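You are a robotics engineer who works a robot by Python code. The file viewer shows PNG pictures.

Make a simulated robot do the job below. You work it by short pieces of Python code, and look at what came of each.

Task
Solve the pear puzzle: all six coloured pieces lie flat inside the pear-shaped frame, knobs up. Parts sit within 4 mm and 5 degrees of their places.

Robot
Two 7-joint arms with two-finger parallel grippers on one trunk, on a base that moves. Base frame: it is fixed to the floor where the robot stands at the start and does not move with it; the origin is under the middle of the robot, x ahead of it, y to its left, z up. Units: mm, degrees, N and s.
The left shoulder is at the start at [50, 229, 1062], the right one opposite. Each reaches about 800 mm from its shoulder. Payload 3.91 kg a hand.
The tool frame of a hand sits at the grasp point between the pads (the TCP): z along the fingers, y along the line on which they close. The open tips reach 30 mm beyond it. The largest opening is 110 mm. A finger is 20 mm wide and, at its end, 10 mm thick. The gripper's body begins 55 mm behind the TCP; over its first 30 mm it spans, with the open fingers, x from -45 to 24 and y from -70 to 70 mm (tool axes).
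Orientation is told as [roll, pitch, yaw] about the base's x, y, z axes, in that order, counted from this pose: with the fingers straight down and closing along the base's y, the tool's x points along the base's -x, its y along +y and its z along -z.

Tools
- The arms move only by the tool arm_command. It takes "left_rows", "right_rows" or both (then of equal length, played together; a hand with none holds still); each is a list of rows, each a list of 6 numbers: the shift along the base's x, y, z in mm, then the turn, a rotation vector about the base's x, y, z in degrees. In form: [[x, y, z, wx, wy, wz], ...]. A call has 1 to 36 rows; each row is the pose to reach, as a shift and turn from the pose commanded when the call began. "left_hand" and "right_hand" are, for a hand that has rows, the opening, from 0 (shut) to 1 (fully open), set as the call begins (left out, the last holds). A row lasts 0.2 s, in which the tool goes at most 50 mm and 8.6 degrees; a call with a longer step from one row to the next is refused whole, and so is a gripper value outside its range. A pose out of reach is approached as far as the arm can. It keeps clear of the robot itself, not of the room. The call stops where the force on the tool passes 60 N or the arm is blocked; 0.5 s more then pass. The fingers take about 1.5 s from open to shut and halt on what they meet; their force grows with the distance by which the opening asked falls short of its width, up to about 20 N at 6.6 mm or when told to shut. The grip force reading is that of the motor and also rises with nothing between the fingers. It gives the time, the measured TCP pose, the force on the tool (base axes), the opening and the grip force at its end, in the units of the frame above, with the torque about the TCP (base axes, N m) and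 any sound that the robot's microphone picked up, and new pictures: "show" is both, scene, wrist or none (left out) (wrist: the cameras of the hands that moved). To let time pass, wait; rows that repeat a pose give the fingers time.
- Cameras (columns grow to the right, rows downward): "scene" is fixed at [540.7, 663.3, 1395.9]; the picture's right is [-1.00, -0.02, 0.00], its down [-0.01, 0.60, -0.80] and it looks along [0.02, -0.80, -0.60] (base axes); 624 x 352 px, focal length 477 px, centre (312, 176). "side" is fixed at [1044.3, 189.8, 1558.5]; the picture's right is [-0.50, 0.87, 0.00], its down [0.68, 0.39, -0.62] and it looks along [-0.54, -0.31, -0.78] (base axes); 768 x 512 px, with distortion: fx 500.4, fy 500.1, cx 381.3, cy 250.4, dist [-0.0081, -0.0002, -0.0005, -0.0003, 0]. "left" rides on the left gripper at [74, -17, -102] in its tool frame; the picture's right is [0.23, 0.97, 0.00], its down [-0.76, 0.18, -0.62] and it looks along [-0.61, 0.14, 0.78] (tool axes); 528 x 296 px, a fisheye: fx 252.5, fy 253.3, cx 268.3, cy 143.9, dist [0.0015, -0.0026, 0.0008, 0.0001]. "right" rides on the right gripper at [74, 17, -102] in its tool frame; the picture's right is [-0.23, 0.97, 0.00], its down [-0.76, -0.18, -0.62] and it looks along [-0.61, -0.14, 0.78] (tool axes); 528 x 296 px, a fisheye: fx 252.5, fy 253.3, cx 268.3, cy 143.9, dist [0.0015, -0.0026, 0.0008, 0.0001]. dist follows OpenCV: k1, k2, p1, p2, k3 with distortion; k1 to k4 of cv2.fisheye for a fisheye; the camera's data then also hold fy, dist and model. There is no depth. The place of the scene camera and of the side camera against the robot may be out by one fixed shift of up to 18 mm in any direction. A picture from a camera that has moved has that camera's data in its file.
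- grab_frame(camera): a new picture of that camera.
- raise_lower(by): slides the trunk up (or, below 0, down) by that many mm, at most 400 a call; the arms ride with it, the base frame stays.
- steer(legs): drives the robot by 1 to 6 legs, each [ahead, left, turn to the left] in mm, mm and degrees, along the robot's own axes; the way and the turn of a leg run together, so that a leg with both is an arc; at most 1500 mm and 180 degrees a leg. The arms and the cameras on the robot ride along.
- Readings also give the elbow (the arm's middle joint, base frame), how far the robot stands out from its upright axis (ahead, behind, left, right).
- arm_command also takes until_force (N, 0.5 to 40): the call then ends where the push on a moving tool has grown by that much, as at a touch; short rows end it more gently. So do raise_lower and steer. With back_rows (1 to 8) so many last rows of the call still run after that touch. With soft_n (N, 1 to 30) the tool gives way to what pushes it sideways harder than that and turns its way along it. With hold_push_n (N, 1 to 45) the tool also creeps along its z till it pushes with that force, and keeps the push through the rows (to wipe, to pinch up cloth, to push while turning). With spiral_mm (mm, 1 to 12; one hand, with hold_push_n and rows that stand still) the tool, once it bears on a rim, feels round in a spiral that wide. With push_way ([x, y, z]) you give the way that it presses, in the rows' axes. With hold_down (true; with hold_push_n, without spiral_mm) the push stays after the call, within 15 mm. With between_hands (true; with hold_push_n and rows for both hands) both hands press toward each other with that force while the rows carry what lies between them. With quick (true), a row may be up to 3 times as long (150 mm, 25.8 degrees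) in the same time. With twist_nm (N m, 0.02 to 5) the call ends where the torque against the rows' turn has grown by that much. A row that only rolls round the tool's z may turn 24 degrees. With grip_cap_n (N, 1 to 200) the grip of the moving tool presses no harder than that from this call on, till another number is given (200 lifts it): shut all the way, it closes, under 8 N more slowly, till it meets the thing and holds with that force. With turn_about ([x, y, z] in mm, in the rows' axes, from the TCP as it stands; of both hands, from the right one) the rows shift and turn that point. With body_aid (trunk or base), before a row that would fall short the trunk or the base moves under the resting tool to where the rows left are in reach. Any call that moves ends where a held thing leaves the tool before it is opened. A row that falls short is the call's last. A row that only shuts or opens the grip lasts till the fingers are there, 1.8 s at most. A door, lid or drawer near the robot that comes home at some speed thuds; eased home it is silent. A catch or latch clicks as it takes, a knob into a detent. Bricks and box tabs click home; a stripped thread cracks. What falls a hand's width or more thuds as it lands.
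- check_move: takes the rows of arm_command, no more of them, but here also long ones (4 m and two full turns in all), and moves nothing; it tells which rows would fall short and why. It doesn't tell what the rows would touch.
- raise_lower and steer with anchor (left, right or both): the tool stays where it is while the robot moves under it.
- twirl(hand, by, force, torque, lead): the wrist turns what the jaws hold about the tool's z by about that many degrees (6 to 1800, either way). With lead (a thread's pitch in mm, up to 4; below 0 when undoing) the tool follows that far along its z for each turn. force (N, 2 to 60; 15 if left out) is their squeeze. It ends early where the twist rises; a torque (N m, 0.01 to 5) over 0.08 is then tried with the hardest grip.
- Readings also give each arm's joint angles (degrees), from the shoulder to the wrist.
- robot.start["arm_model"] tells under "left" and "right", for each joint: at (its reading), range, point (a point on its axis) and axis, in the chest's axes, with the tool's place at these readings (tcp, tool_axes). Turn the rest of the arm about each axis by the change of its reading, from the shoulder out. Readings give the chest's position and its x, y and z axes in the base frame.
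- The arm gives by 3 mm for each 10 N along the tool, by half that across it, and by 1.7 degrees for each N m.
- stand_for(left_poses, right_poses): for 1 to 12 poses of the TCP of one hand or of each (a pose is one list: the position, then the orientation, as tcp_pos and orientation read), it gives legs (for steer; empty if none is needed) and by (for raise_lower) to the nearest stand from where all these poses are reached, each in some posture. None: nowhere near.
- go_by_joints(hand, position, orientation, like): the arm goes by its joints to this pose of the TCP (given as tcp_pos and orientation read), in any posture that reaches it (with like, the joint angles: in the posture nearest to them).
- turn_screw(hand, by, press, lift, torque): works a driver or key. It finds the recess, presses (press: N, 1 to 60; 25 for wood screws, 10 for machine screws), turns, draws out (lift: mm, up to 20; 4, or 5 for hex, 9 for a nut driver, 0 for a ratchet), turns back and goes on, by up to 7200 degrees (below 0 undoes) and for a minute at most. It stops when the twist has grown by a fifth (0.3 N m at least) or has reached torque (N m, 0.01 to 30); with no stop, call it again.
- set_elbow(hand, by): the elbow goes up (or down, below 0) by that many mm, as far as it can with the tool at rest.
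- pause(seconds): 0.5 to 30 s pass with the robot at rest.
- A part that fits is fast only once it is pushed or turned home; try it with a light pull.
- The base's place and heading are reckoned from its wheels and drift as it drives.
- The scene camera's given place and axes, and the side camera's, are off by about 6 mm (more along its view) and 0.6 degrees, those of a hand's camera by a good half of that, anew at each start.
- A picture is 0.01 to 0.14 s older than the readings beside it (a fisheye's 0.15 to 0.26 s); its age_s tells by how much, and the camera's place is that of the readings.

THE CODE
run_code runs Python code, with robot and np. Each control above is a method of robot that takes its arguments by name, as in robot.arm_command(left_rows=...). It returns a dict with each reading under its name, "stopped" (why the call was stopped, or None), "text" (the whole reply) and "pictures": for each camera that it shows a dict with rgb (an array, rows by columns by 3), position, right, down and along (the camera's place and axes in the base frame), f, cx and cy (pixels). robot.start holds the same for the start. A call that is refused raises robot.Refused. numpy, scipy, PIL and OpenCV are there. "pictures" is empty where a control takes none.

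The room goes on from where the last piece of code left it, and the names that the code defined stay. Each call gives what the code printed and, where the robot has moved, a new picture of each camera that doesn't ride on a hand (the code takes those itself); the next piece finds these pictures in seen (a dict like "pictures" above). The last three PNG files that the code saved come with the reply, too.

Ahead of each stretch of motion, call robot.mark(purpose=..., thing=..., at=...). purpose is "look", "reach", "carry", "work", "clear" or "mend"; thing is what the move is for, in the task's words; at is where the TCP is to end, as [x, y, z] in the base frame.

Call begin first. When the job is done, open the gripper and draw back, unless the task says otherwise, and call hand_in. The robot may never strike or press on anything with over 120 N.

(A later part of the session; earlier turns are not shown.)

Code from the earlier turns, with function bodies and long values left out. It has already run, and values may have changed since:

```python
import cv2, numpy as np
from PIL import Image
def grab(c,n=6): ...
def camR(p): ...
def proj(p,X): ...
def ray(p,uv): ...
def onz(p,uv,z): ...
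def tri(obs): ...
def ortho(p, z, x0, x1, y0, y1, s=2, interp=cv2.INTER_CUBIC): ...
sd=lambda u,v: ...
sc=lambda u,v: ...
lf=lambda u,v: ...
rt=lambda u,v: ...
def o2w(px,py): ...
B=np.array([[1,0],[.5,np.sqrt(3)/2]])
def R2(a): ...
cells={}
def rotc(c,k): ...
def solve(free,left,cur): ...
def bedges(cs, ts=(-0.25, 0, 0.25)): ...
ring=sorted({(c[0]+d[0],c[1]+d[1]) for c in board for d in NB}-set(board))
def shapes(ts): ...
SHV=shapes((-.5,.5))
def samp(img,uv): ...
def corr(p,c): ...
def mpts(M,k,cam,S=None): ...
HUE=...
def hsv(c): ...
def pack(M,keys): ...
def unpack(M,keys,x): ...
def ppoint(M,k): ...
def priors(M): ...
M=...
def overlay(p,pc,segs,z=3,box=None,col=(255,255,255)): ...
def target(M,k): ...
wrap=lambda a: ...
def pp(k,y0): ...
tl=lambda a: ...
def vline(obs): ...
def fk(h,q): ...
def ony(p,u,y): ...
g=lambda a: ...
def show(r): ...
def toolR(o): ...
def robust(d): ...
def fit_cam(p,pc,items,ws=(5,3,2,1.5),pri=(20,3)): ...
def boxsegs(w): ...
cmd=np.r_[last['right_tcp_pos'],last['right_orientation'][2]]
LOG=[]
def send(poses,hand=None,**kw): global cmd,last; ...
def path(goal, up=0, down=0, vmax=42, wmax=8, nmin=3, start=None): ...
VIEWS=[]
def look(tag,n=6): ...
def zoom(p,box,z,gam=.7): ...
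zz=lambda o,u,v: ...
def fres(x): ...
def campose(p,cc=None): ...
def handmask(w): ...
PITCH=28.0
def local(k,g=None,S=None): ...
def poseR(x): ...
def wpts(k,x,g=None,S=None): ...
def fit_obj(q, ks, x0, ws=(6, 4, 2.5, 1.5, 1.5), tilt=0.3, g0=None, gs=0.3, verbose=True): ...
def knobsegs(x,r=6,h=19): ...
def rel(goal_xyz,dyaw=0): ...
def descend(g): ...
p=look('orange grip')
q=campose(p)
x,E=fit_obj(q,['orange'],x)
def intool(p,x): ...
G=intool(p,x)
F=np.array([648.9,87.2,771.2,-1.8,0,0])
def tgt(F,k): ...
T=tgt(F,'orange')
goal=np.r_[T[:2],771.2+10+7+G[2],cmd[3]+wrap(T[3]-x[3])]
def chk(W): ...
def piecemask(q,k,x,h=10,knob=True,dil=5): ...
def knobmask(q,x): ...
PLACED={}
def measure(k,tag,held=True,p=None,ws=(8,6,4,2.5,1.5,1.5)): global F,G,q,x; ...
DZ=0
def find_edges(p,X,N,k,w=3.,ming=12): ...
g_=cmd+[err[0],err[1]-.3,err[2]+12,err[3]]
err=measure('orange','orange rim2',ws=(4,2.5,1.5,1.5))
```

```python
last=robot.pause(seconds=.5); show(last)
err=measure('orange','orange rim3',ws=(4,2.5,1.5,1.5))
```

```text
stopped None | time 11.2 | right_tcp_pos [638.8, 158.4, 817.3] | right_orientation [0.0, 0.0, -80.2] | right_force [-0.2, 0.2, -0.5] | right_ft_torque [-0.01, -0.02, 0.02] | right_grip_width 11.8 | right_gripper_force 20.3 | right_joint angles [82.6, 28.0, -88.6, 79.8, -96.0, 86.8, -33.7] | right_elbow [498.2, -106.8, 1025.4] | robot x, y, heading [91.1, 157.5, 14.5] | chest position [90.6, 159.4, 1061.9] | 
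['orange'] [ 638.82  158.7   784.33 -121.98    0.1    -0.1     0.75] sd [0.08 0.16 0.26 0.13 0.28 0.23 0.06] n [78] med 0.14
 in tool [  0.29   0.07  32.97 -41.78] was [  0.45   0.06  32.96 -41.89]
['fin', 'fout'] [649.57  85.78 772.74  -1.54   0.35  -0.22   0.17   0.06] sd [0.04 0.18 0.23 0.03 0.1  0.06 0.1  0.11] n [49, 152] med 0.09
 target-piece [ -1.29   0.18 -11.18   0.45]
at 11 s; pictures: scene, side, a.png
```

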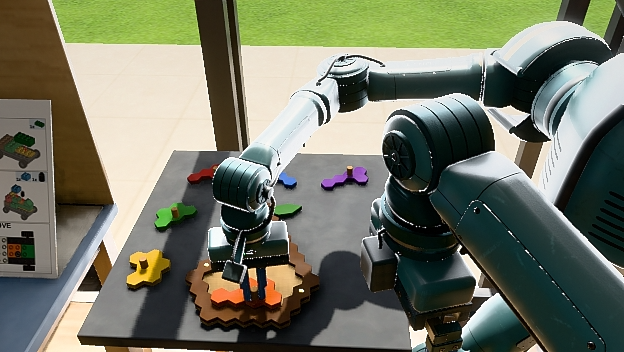

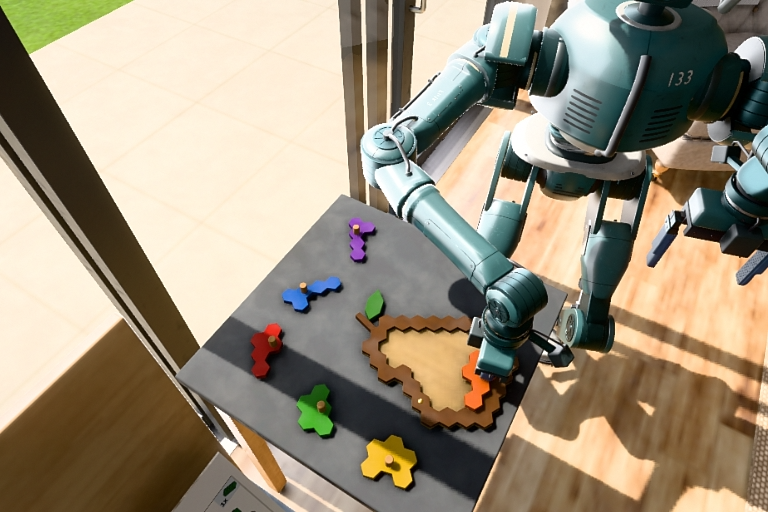

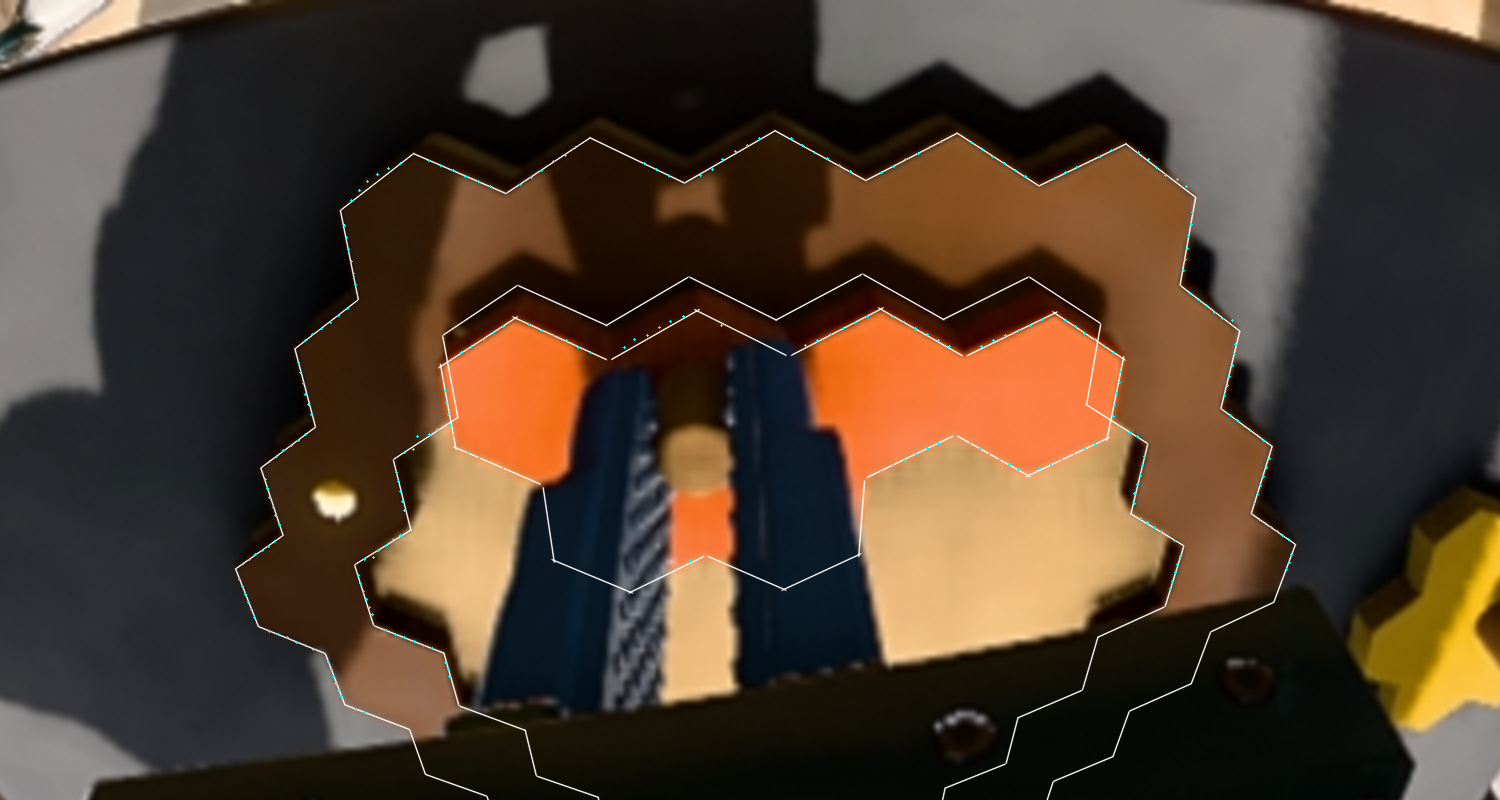

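```python
def insert(err,bias=(0,0),depth=3,uf=4):
    a=cmd.copy(); g_=a+[err[0]+bias[0],err[1]+bias[1],0,err[3]]; h=-err[2]
    zs=[-(h-11)*.4,-(h-11)*.8,-(h-9.5),-(h-6),-(h-2.5),-h]+[-h-d for d in np.arange(1.5,depth+.1,1.5)]
    return send([g_+[0,0,z,0] for z in zs],until_force=uf)
r=insert(err,(0,-.3),depth=4.5); print(r['text'])
err=measure('orange','orange in',ws=(4,2.5,1.5,1.5))
```

```text
cmd [637.2 158.6 807.9 -79.8]
stopped stopped in row 8 (right hand): the force on the tool changed by as much as was asked; the commanded pose now lies on the row's line, as far along as the tool got | time 13.3 | right_tcp_pos [637.2, 158.6, 807.9] | right_orientation [0.0, 0.0, -79.8] | right_force [-0.4, 1.9, 0.6] | right_ft_torque [0.01, -0.04, -0.03] | right_grip_width 11.8 | right_gripper_force 19.6 | right_joint angles [81.8, 28.1, -89.0, 79.9, -96.6, 85.8, -34.0] | right_elbow [499.4, -106.9, 1020.9] | robot x, y, heading [91.1, 157.5, 14.5] | chest position [90.6, 159.4, 1061.9] | 
time: 13.3
left_tcp_pos: [453.2, 364.2, 1011.5]
left_orientation: [0.0, 0.1, 14.1]
left_force: [-0.5, -0.2, 0.7]
left_ft_torque: [0.0, 0.01, -0.01]
left_grip_width: 110.2
left_gripper_force: 0.1
left_joint angles: [102.3, 34.0, -78.5, 106.6, -74.6, 104.3, -104.4]
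left_elbow: [298.4, 609.5, 1122.3]
right_tcp_pos: [637.2, 158.6, 807.9]
right_orientation: [0.0, 0.0, -79.8]
right_force: [-0.4, 1.9, 0.6]
right_ft_torque: [0.01, -0.04, -0.03]
right_grip_width: 11.8
right_gripper_force: 19.6
right_joint angles: [81.8, 28.1, -89.0, 79.9, -96.6, 85.8, -34.0]
right_elbow: [499.4, -106.9, 1020.9]
right joints allow a turn about the tool's z of: [210.0, -130.0]
trunk travel left (down, up): [-282.0, 221.0]
robot x, y, heading: [91.1, 157.5, 14.5]
stands out: [587.0, 295.0, 448.0, 420.0]
chest position: [90.6, 159.4, 1061.9]
chest axes: [[0.9694, 0.2454, 0.0], [-0.2454, 0.9694, 0.0], [0.0, 0.0, 1.0]]
stopped in row 8 (right hand): the force on the tool changed by as much as was asked; the commanded pose now lies on the row's line, as far along as the tool got
['orange'] [ 637.24  158.85  774.74 -121.61    0.07    0.04    0.75] sd [0.08 0.18 0.28 0.13 0.28 0.21 0.07] n [80] med 0.13
 in tool [  0.24   0.09  33.16 -41.81] was [  0.45   0.06  32.96 -41.89]
['fin', 'fout'] [649.51  86.13 772.74  -1.65   0.27  -0.23   0.24   0.04] sd [0.04 0.17 0.22 0.03 0.1  0.06 0.1  0.11] n [46, 148] med 0.08
 target-piece [ 0.36  0.4  -1.71 -0.04]
at 13 s; pictures: scene, side, a.png
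```

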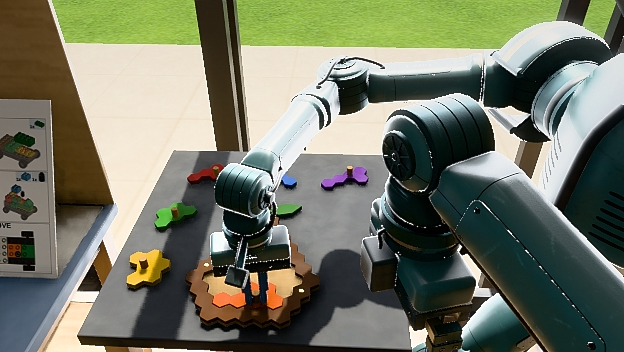

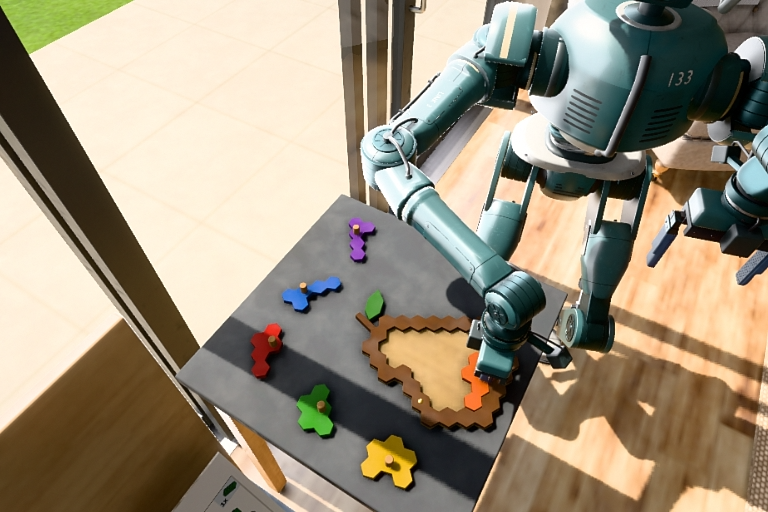

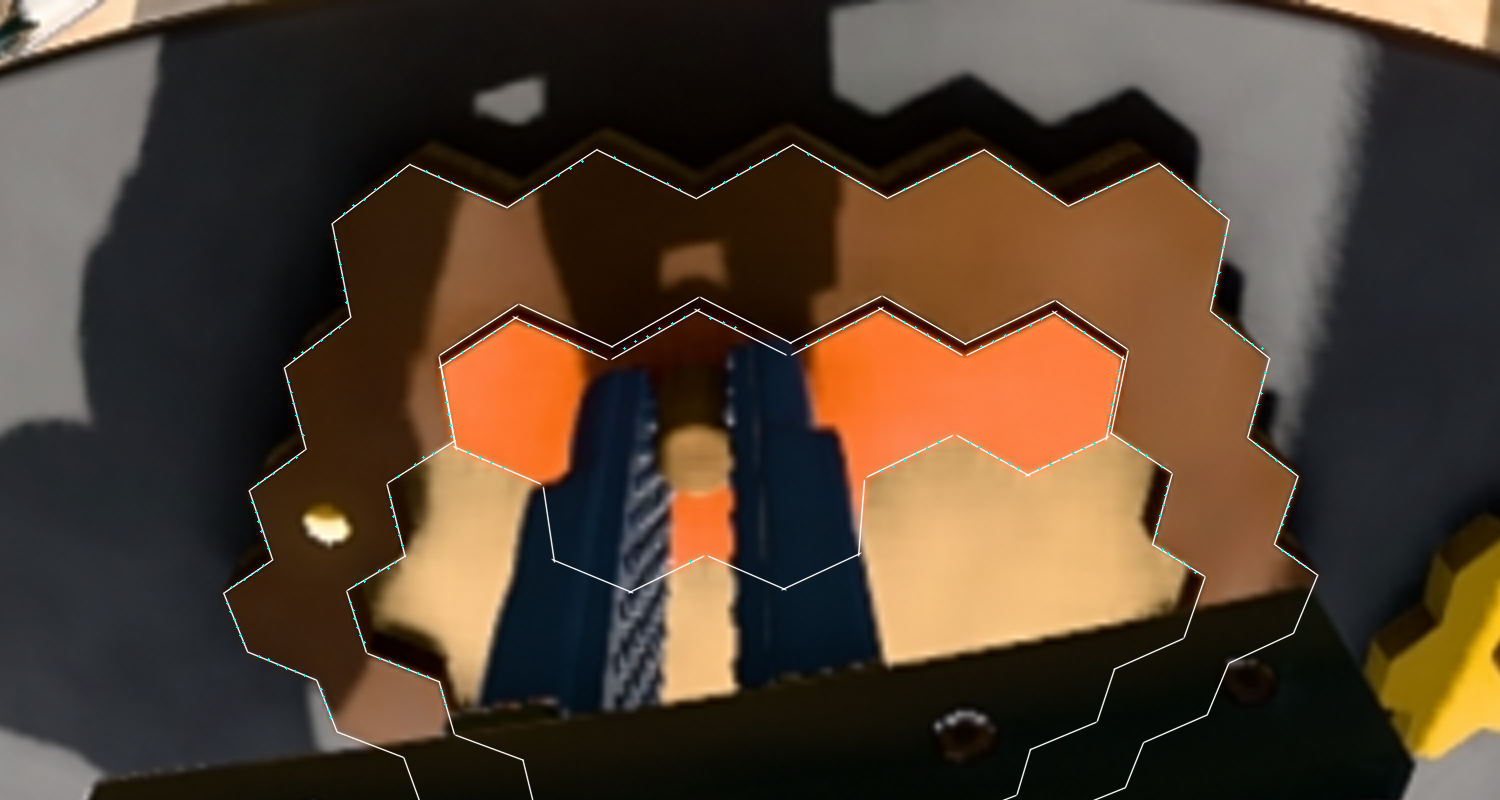

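```python
PLACED['orange']=1; DZ=1.9
robot.mark(purpose='clear',thing='orange piece',at=cmd[:3].round(1).tolist())
send([cmd],hand=.27)
robot.mark(purpose='reach',thing='purple piece',at=[475.5,-192,801])
W=path([475.5,-192,830,cmd[3]],up=85,down=50); print(W[:3],chk(W))
send(W)
def settle():
    global last
    last=robot.pause(seconds=.5)
def locate(k,x0):
    global x,q,p
    p=look(k+' hover'); q=campose(p); q['mask']=handmask(p['w'])
    x,E=fit_obj(q,[k],x0,g0=[.7]); print('piece-tcp',x[:3]-p['tcp'])
    Image.fromarray(overlay(p,q,[wpts(k,x,x[6],SHV)[0],knobsegs(x)],5,(140,0,420,190))).save('a.png')
    return x
x=locate('purple',[475.5,-192,768,-26.4])
```

```text
cmd [637.2 158.6 807.9 -79.8]
stopped None | time 13.8 | right_tcp_pos [637.2, 158.6, 807.8] | right_orientation [0.0, 0.0, -79.8] | right_force [-0.7, -0.1, 0.1] | right_ft_torque [-0.02, 0.0, -0.02] | right_grip_width 29.8 | right_gripper_force 0.0 | right_joint angles [81.7, 28.1, -89.0, 79.9, -96.6, 85.8, -34.0] | right_elbow [499.4, -106.9, 1020.9] | robot x, y, heading [91.1, 157.5, 14.5] | chest position [90.6, 159.4, 1061.9] | 
[[635.98 155.96 820.14 -79.8 ]
 [628.6  139.95 837.98 -79.8 ]
 [613.96 108.22 852.86 -79.8 ]] every row is in reach
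cmd [ 475.5 -192.   830.   -79.8]
stopped None | time 16.8 | right_tcp_pos [474.0, -192.0, 828.5] | right_orientation [0.0, 0.0, -79.7] | right_force [0.1, -1.2, 0.0] | right_ft_torque [0.01, -0.02, 0.0] | right_grip_width 29.8 | right_gripper_force 0.2 | right_joint angles [80.4, 101.7, -90.7, 125.2, -94.2, 80.6, -62.2] | right_elbow [229.1, -357.0, 1070.3] | robot x, y, heading [91.1, 157.5, 14.5] | chest position [90.8, 158.1, 1061.1] | 
['purple'] [ 474.64 -192.94  766.03  -26.44    0.07    0.08    0.64] sd [0.06 0.12 0.3  0.11 0.29 0.25 0.05] n [92] med 0.13
piece-tcp [  0.64  -0.94 -62.47]
at 17 s; pictures: scene, side, a.png
```

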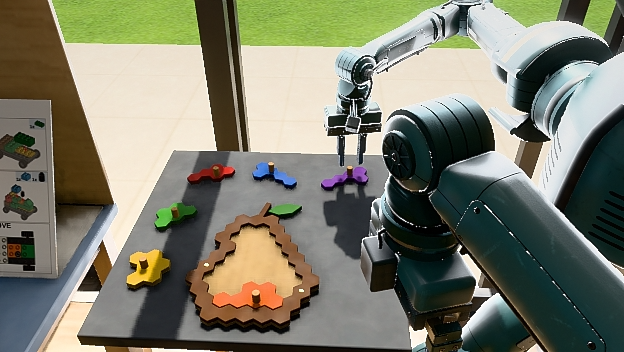

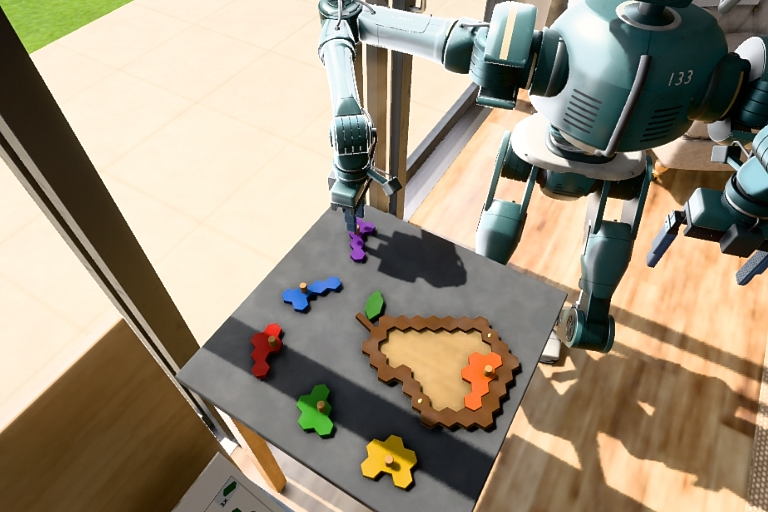

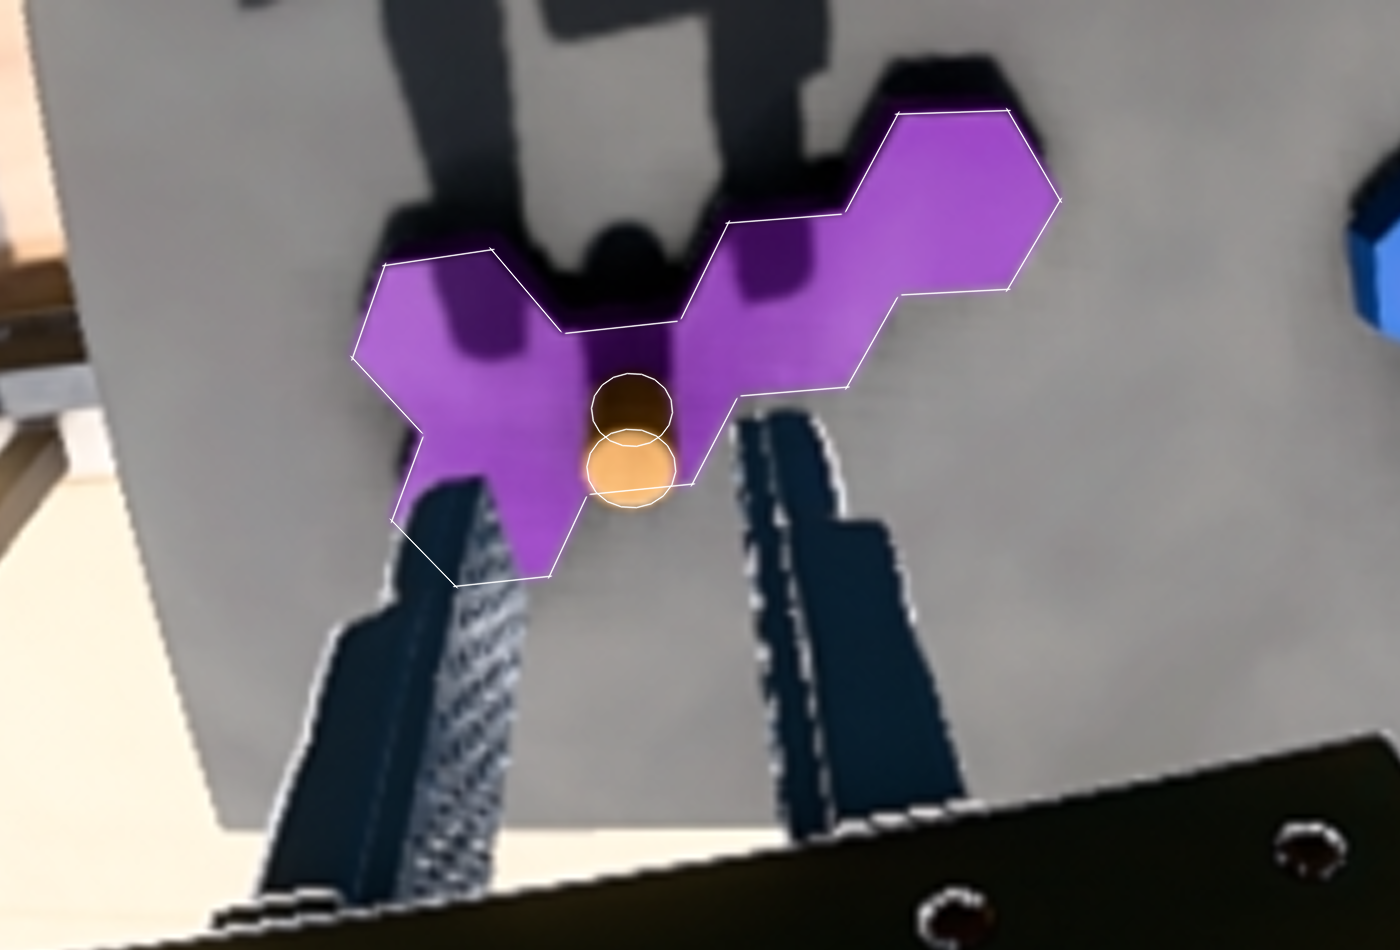

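```python
def grasp(k):
    global x,G,p,q
    d=x[:3]-p['tcp']; r=send(descend(cmd+[d[0],d[1],d[2]+35,0]))
    if r['stopped'] or np.abs(r['right_force']).max()>4: print('contact?'); return
    r=send([cmd],hand=0)
    p=look(k+' grip'); q=campose(p); q['mask']=handmask(p['w'])
    x,E=fit_obj(q,[k],x,g0=[.7]); G=intool(p,x); print('in tool',G)
    Image.fromarray(overlay(p,q,[wpts(k,x,x[6],SHV)[0],knobsegs(x)],5,(140,0,420,190))).save('a.png')
grasp('purple')
```

```text
cmd [ 476.14 -192.94  802.53  -79.8 ]
stopped None | time 18.0 | right_tcp_pos [476.6, -191.9, 801.6] | right_orientation [0.0, -0.1, -79.8] | right_force [-0.4, 0.9, -0.7] | right_ft_torque [0.0, 0.02, -0.05] | right_grip_width 29.8 | right_gripper_force 0.1 | right_joint angles [77.6, 100.2, -93.5, 124.0, -97.1, 75.8, -61.4] | right_elbow [237.3, -358.4, 1068.6] | robot x, y, heading [91.1, 157.5, 14.5] | chest position [90.8, 158.1, 1061.1] | 
cmd [ 476.14 -192.94  802.53  -79.8 ]
stopped None | time 18.8 | right_tcp_pos [476.6, -192.0, 801.6] | right_orientation [0.0, -0.1, -79.8] | right_force [0.3, -0.1, 0.9] | right_ft_torque [-0.01, 0.01, -0.01] | right_grip_width 11.9 | right_gripper_force 20.2 | right_joint angles [77.6, 100.1, -93.5, 124.0, -97.1, 75.8, -61.4] | right_elbow [237.3, -358.4, 1068.6] | robot x, y, heading [91.1, 157.5, 14.5] | chest position [90.8, 158.1, 1061.1] | 
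['purple'] [ 476.61 -191.82  767.74  -26.55    0.06   -0.02    0.71] sd [0.07 0.13 0.26 0.11 0.27 0.23 0.06] n [88] med 0.2
in tool [ 0.24  0.05 33.86 53.25]
at 19 s; pictures: scene, side, a.png
```

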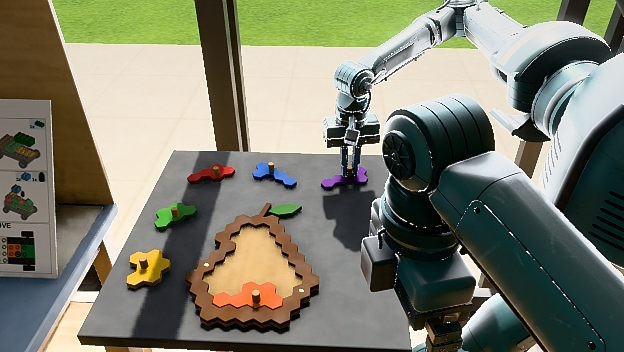

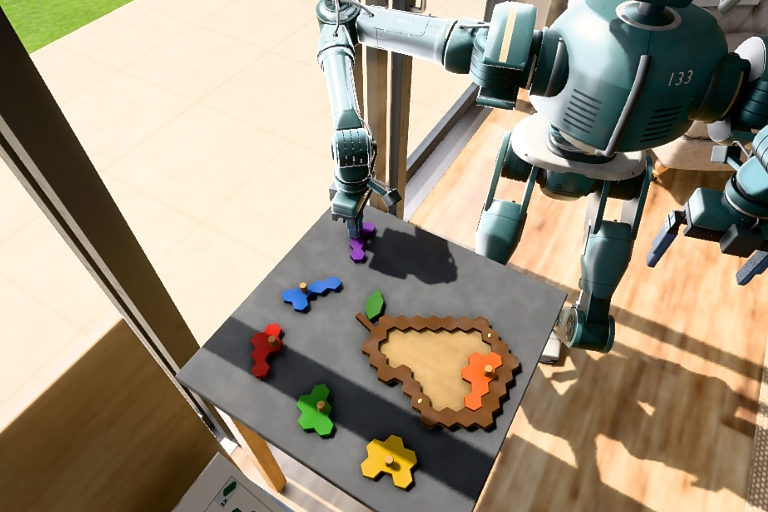

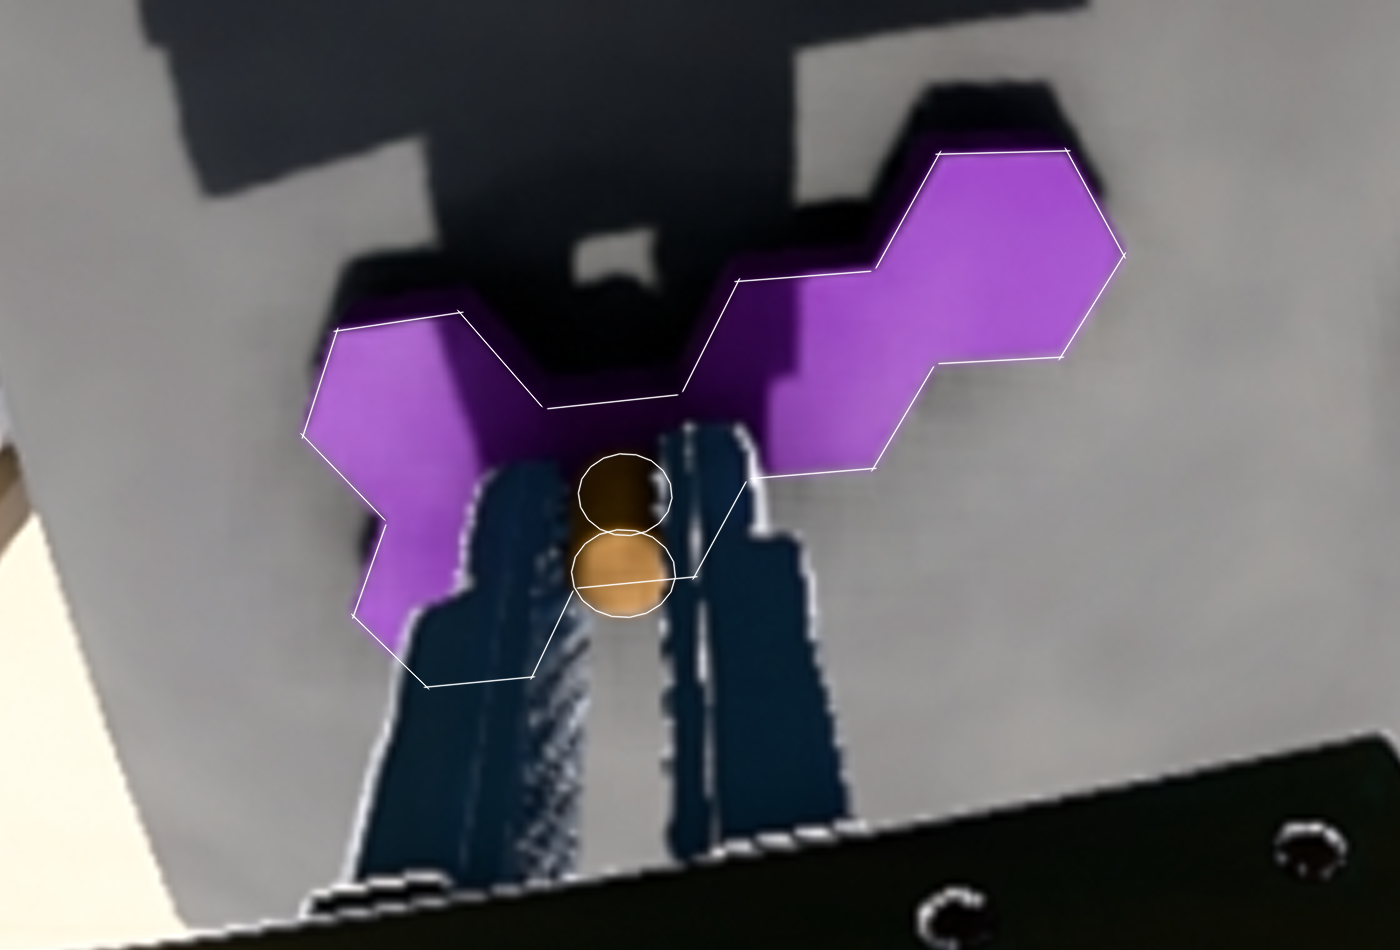

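```python
OFF=np.array([.5,-3.])
def cellxy(k,ps): return (np.array(cells[k])@B*PITCH)@R2(ps[2]).T+ps[:2]
def clearance(k,W):
    W=np.vstack([cmd,W]); W=np.vstack([a+(b-a)*u for a,b in zip(W[:-1],W[1:]) for u in(.25,.5,.75,1)]); out={}
    ob=[('frame',(np.array(ring)@B*PITCH)@R2(F[3]).T+F[:2],16,F[2]+2)]
    for j in cells:
        if j==k: continue
        ps=tgt(F,j)[[0,1,3]] if j in PLACED else M[j]+[*OFF,0]; z=F[2]+(2 if j in PLACED else -4)
        ob+=[(j,cellxy(j,ps),16,z),(j+' knob',ps[None,:2],8,z+19.5)]
    for w in W:
        c=cellxy(k,np.r_[w[:2],w[3]+G[3]]); zb=w[2]-G[2]-10
        for n,xy,rad,z in ob:
            if np.linalg.norm(c[:,None]-xy[None],axis=2).min()<rad+16: out[n]=min(out.get(n,99),round(float(zb-z),1))
    return out
def plan_carry(k,up=60,down=65,turn=None):
    T=tgt(F,k); dy=wrap(T[3]-x[3]) if turn is None else turn+wrap(T[3]-x[3]-turn)
    o=toolR([0,0,cmd[3]+dy])@G[:3]
    W=path(np.r_[T[:2]-o[:2],F[2]+17+G[2],cmd[3]+dy],up=up,down=down); print(len(W),W[-1],clearance(k,W),chk(W)); return W
def carry(k,W):
    robot.mark(purpose='carry',thing=k+' piece',at=(W[-1,:3]-[0,0,15]).round(1).tolist())
    r=send(W); settle(); return measure(k,k+' over')
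W=plan_carry('purple')
if min(clearance('purple',W).values())>4: err=carry('purple',W)
```

```text
11 [ 608.08  111.39  823.6  -114.9 ] {'frame': 5.0, 'orange': 5.0} every row is in reach
cmd [ 608.08  111.39  823.6  -114.9 ]
stopped None | time 21.5 | right_tcp_pos [608.7, 110.9, 820.8] | right_orientation [0.1, -0.2, -114.4] | right_force [0.9, 0.6, -0.2] | right_ft_torque [0.02, -0.06, 0.07] | right_grip_width 11.9 | right_gripper_force 19.8 | right_joint angles [82.2, 38.4, -88.0, 93.2, -96.4, 87.7, 3.6] | right_elbow [483.9, -161.9, 1029.0] | robot x, y, heading [91.1, 157.5, 14.5] | chest position [90.6, 157.5, 1060.6] | 
['purple'] [609.1  111.29 787.92 -61.39   0.15   0.04   0.83] sd [0.07 0.11 0.25 0.11 0.27 0.23 0.05] n [82] med 0.14
 in tool [ 0.81  0.06 33.18 53.01] was [ 0.24  0.05 33.86 53.25]
['fin', 'fout'] [648.08  86.13 772.23  -1.49   0.06  -0.27   0.19   0.02] sd [0.09 0.1  0.17 0.04 0.07 0.1  0.08 0.1 ] n [80, 115] med 0.11
 target-piece [ -2.37   0.18 -15.86  -0.11]
   orange off [-0.33 -0.42  1.92  0.28] 0.62 38
at 22 s; pictures: scene, side, a.png
```

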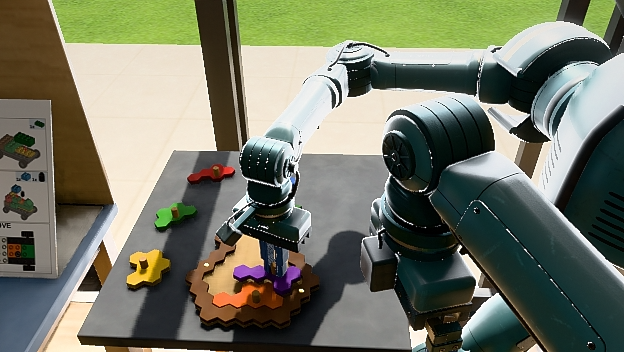

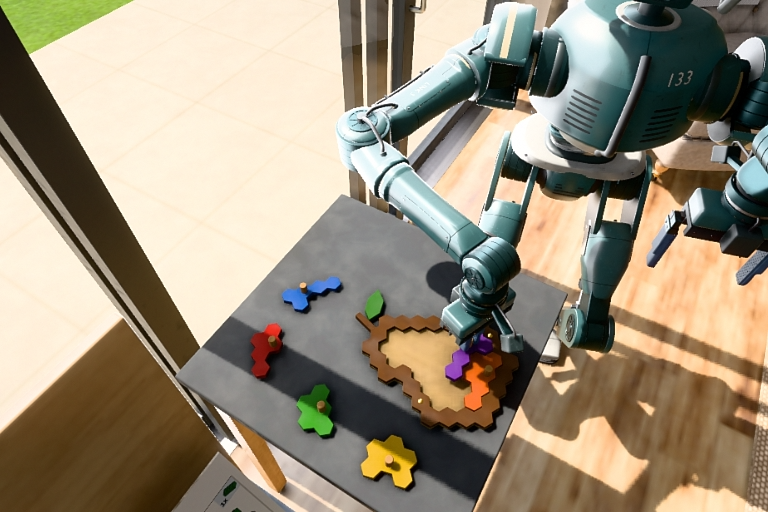

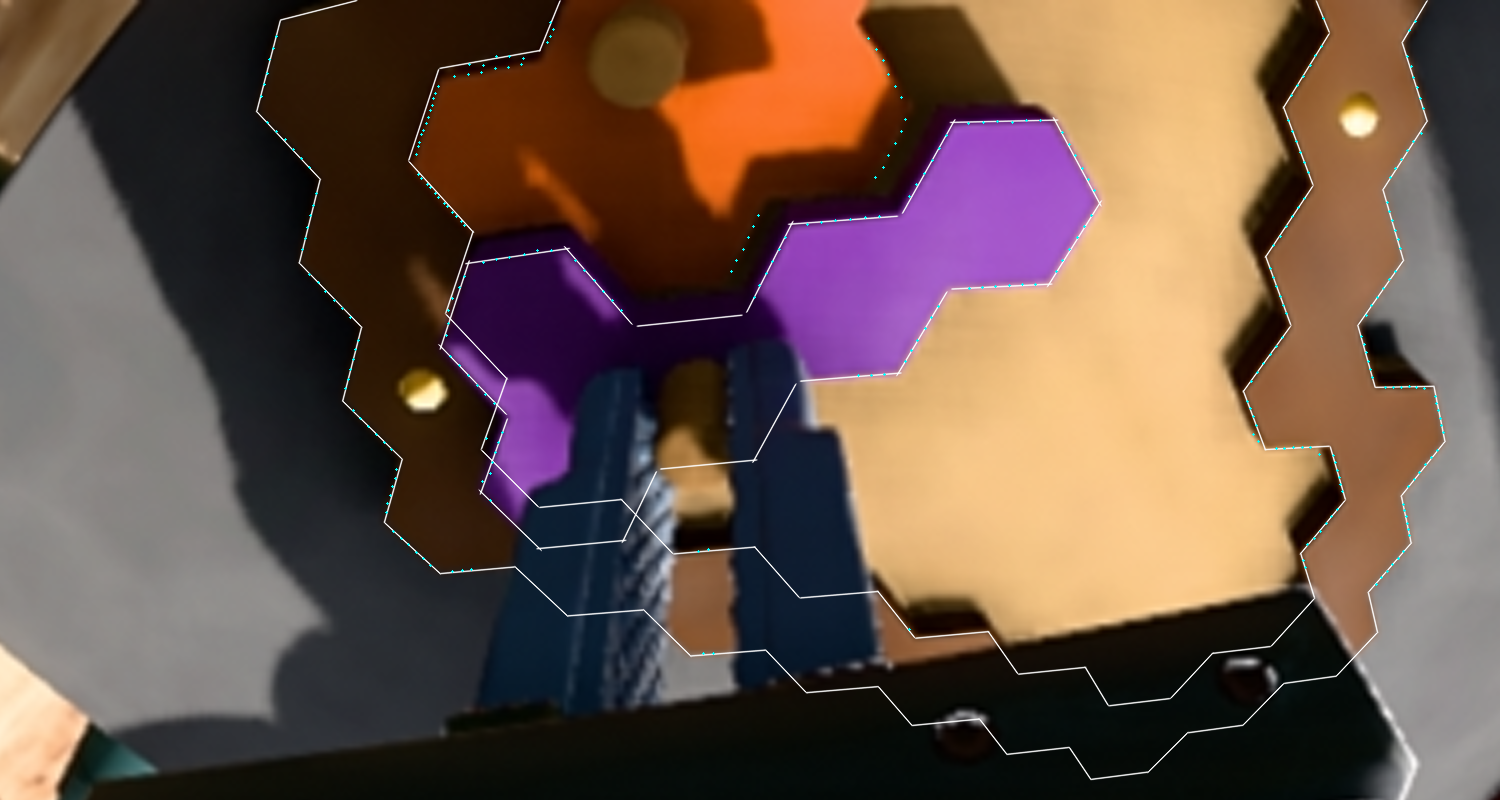

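```python
show(last)
def refit(v,k,G0,**kw):
    q=campose(v); q['mask']=handmask(v['w'])
    x_,E=fit_obj(q,[k],np.r_[v['tcp']+toolR(v['ori'])@G0[:3],G0[3]+v['ori'][2]],**kw); print('   ',intool(v,x_))
    vv=dict(v); vv['rgb']=(255*(np.clip(v['rgbf'],0,255)/255)**.55).astype(np.uint8)
    im=overlay(vv,q,[wpts(k,x_,x_[6],SHV)[0],knobsegs(x_,6.3)],6)
    for t in E[0]: cv2.circle(im,(int((t[1]+.5)*6),int((t[2]+.5)*6)),2,(0,255,255),-1)
    return im[15*6:150*6,170*6:390*6]
Gn=intool(VIEWS[-1],x)
Image.fromarray(np.vstack([refit(v,'purple',Gn,ws=(1.5,1,1),g0=[.75],gs=.05,tilt=1.5) for v in VIEWS[-2:]])).save('a.png')
```

```text
stopped None | time 22.0 | right_tcp_pos [608.7, 110.7, 821.1] | right_orientation [0.1, -0.2, -114.4] | right_force [0.1, -0.5, -0.5] | right_ft_torque [-0.01, -0.01, 0.02] | right_grip_width 11.9 | right_gripper_force 20.1 | right_joint angles [82.2, 38.5, -88.0, 93.3, -96.4, 87.7, 3.5] | right_elbow [483.9, -161.9, 1029.0] | robot x, y, heading [91.1, 157.5, 14.5] | chest position [90.6, 157.6, 1060.5] | 
['purple'] [ 476.58 -191.74  767.83  -26.54    0.21   -0.07    0.74] sd [0.07 0.11 0.26 0.13 0.54 0.34 0.04] n [88] med 0.19
    [ 0.32  0.03 33.77 53.26]
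['purple'] [609.09 111.19 787.56 -61.39   1.14  -0.16   0.76] sd [0.07 0.1  0.24 0.12 0.49 0.33 0.04] n [82] med 0.12
    [ 0.72  0.09 33.53 53.01]
at 22 s; pictures: a.png
```

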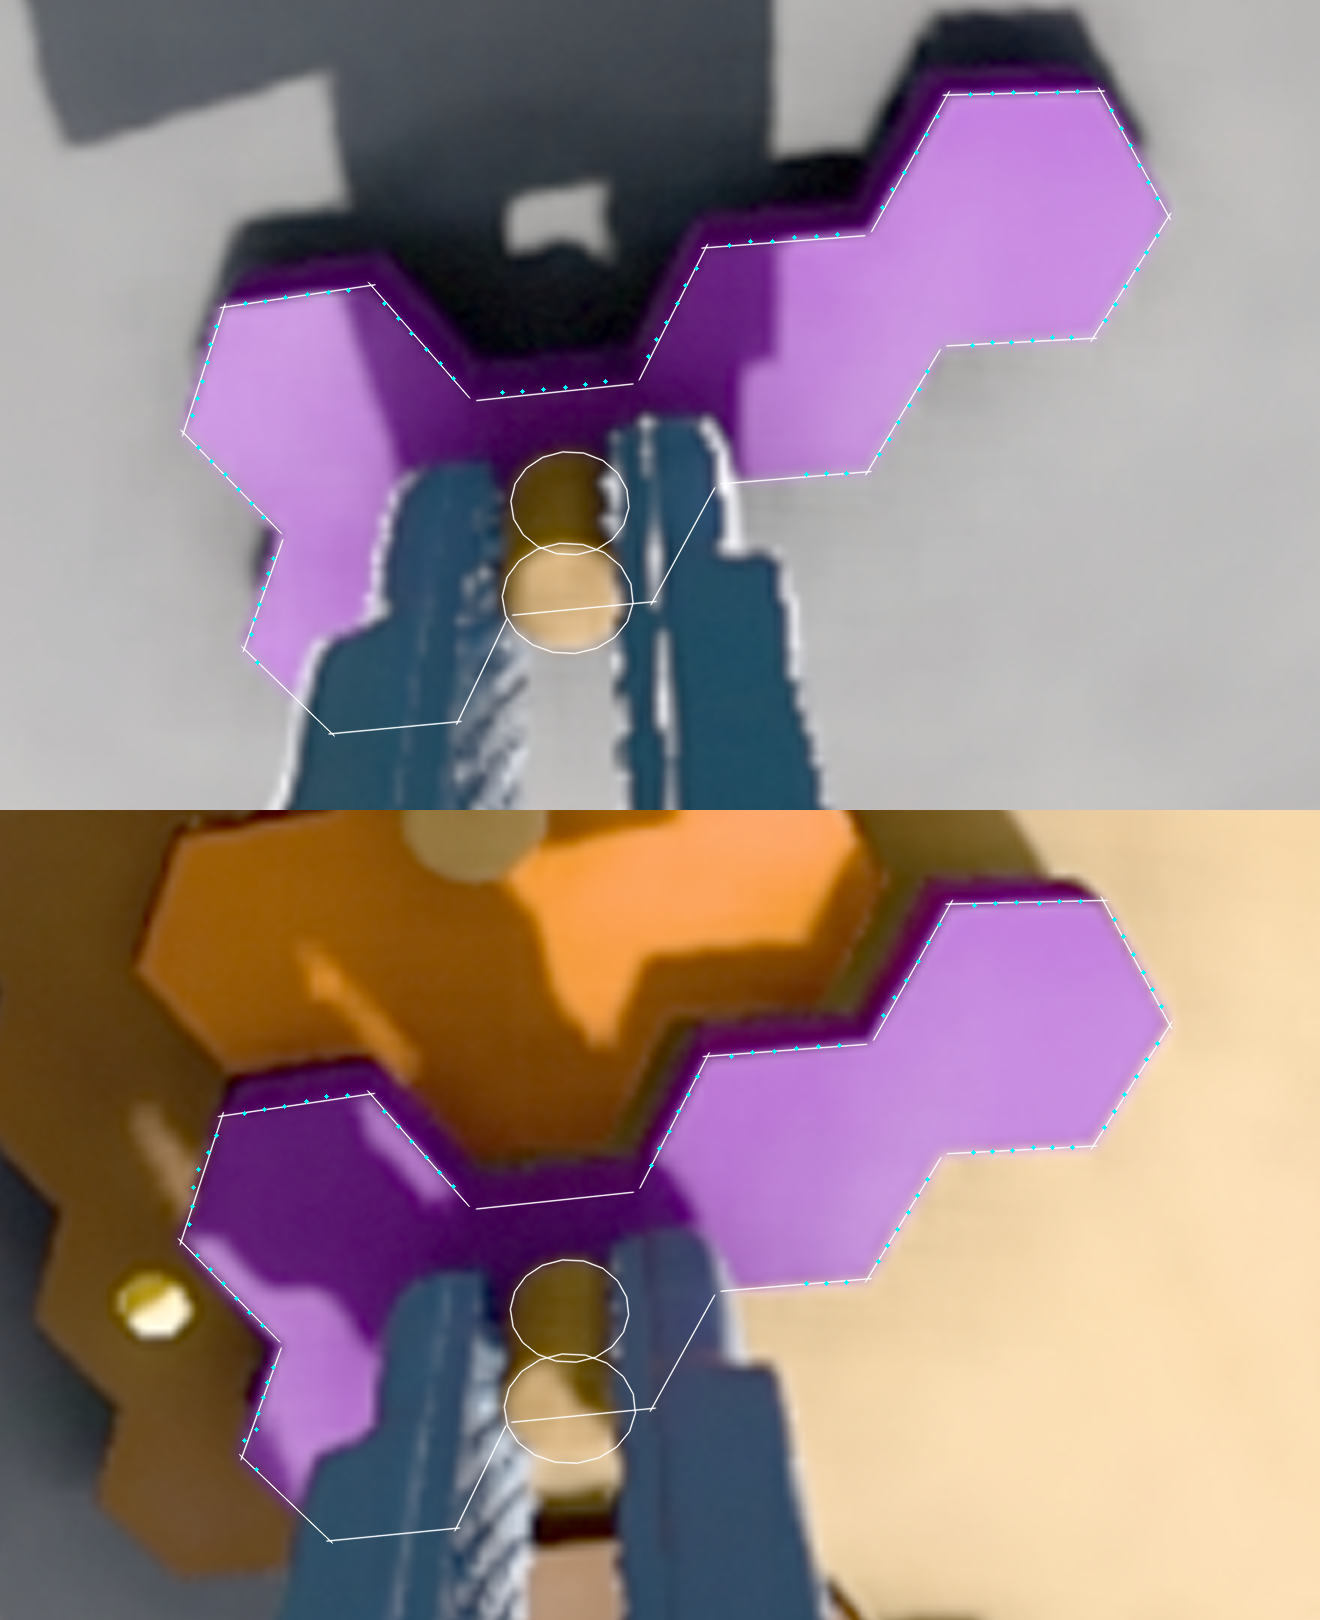

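```python
def insert(err,bias=(0,0),uf=4):
    a=cmd.copy(); g_=a+[err[0]+bias[0],err[1]+bias[1],0,err[3]]; h=-err[2]
    hs=[h-(h-13)*.3,h-(h-13)*.8,11.5,9,6,3,1,-.5,-2]
    return send([g_+[0,0,z-h,0] for z in hs],until_force=uf)
r=insert(err,(.3,0))
err=measure('purple','purple in',ws=(4,2.5,1.5,1.5))
```

```text
cmd [ 605.8  110.8  808.4 -115.1]
stopped stopped in row 9 (right hand): the force on the tool changed by as much as was asked; the commanded pose now lies on the row's line, as far along as the tool got | time 24.2 | right_tcp_pos [605.8, 110.8, 808.4] | right_orientation [0.3, 0.0, -115.1] | right_force [0.7, -0.5, 0.4] | right_ft_torque [-0.03, -0.01, -0.01] | right_grip_width 11.9 | right_gripper_force 19.7 | right_joint angles [80.8, 38.5, -88.6, 93.6, -97.7, 86.2, 4.6] | right_elbow [484.1, -161.1, 1022.4] | robot x, y, heading [91.1, 157.5, 14.5] | chest position [90.6, 157.6, 1060.5] | 
['purple'] [606.34 111.32 775.31 -62.07   0.12   0.04   0.89] sd [0.08 0.12 0.25 0.11 0.27 0.23 0.05] n [81] med 0.15
 in tool [ 0.7   0.09 33.09 53.03] was [ 0.24  0.05 33.86 53.25]
['fin', 'fout'] [648.11  85.23 772.95  -1.77   0.1   -0.19   0.12  -0.04] sd [0.09 0.1  0.16 0.04 0.06 0.1  0.09 0.1 ] n [74, 115] med 0.09
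 target-piece [ 0.54 -0.56 -2.46  0.3 ]
   orange off [-0.65 -0.19  1.44  0.39] 0.56 26
at 24 s; pictures: scene, side, a.png
```

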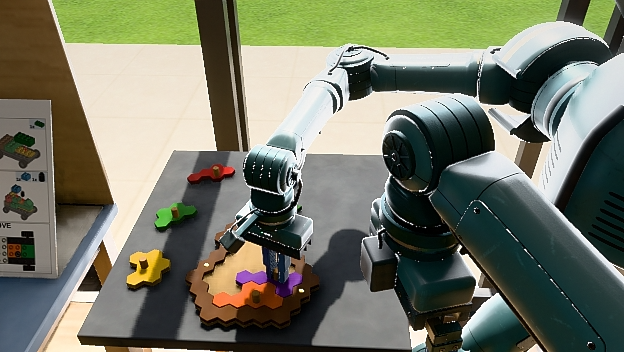

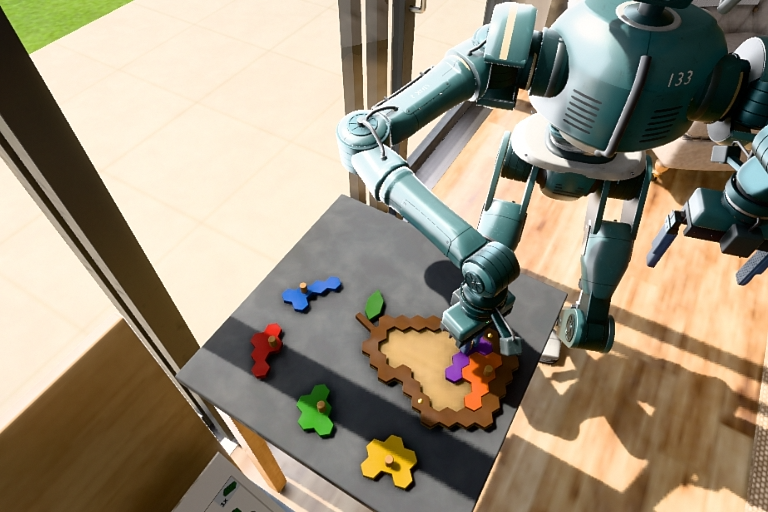

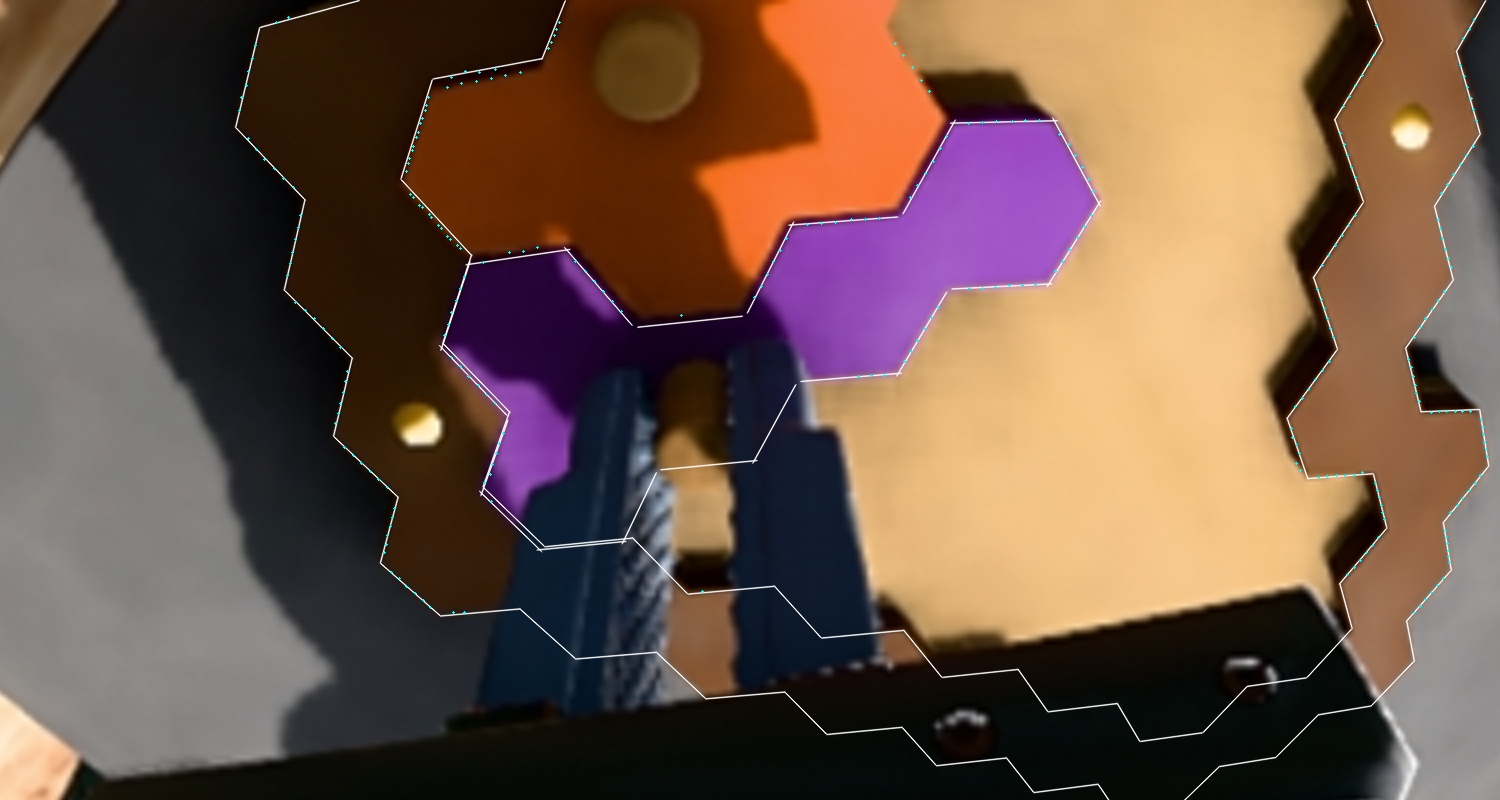

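```python
def release(k):
    PLACED[k]=1
    robot.mark(purpose='clear',thing=k+' piece',at=cmd[:3].round(1).tolist()); send([cmd],hand=.27)
def reach(k,yaw=None,up=85,down=50):
    xy=M[k][:2]+OFF; robot.mark(purpose='reach',thing=k+' piece',at=[*xy.round(1).tolist(),802])
    W=path([*xy,830,cmd[3] if yaw is None else yaw],up=up,down=down); t=chk(W); print(t)
    if 'every row' not in t: return
    send(W); return locate(k,[*xy,767,M[k][2]-.2])
release('purple'); reach('blue')
```

```text
cmd [ 605.8  110.8  808.4 -115.1]
stopped None | time 24.7 | right_tcp_pos [606.6, 111.5, 808.5] | right_orientation [0.3, 0.0, -115.1] | right_force [-0.7, 0.3, 0.5] | right_ft_torque [0.0, 0.0, -0.01] | right_grip_width 29.9 | right_gripper_force 0.1 | right_joint angles [80.8, 38.5, -88.6, 93.9, -97.7, 86.2, 4.7] | right_elbow [484.3, -163.7, 1023.7] | robot x, y, heading [91.1, 157.5, 14.5] | chest position [90.6, 157.6, 1060.5] | 
every row is in reach
cmd [ 647.04 -202.92  830.   -115.1 ]
stopped None | time 27.4 | right_tcp_pos [647.2, -201.3, 831.4] | right_orientation [0.2, 0.0, -115.1] | right_force [-0.8, -1.2, 0.0] | right_ft_torque [-0.03, 0.01, 0.0] | right_grip_width 29.9 | right_gripper_force 0.0 | right_joint angles [78.7, 74.2, -83.0, 85.1, -92.9, 85.8, -40.0] | right_elbow [365.4, -310.5, 1042.5] | robot x, y, heading [91.1, 157.5, 14.5] | chest position [90.6, 157.6, 1060.5] | 
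['blue'] [ 647.47 -202.16  767.86   18.91   -0.01   -0.15    0.64] sd [0.11 0.11 0.32 0.11 0.26 0.24 0.06] n [94] med 0.11
piece-tcp [  0.27  -0.86 -63.54]
at 27 s; pictures: scene, side, a.png
```

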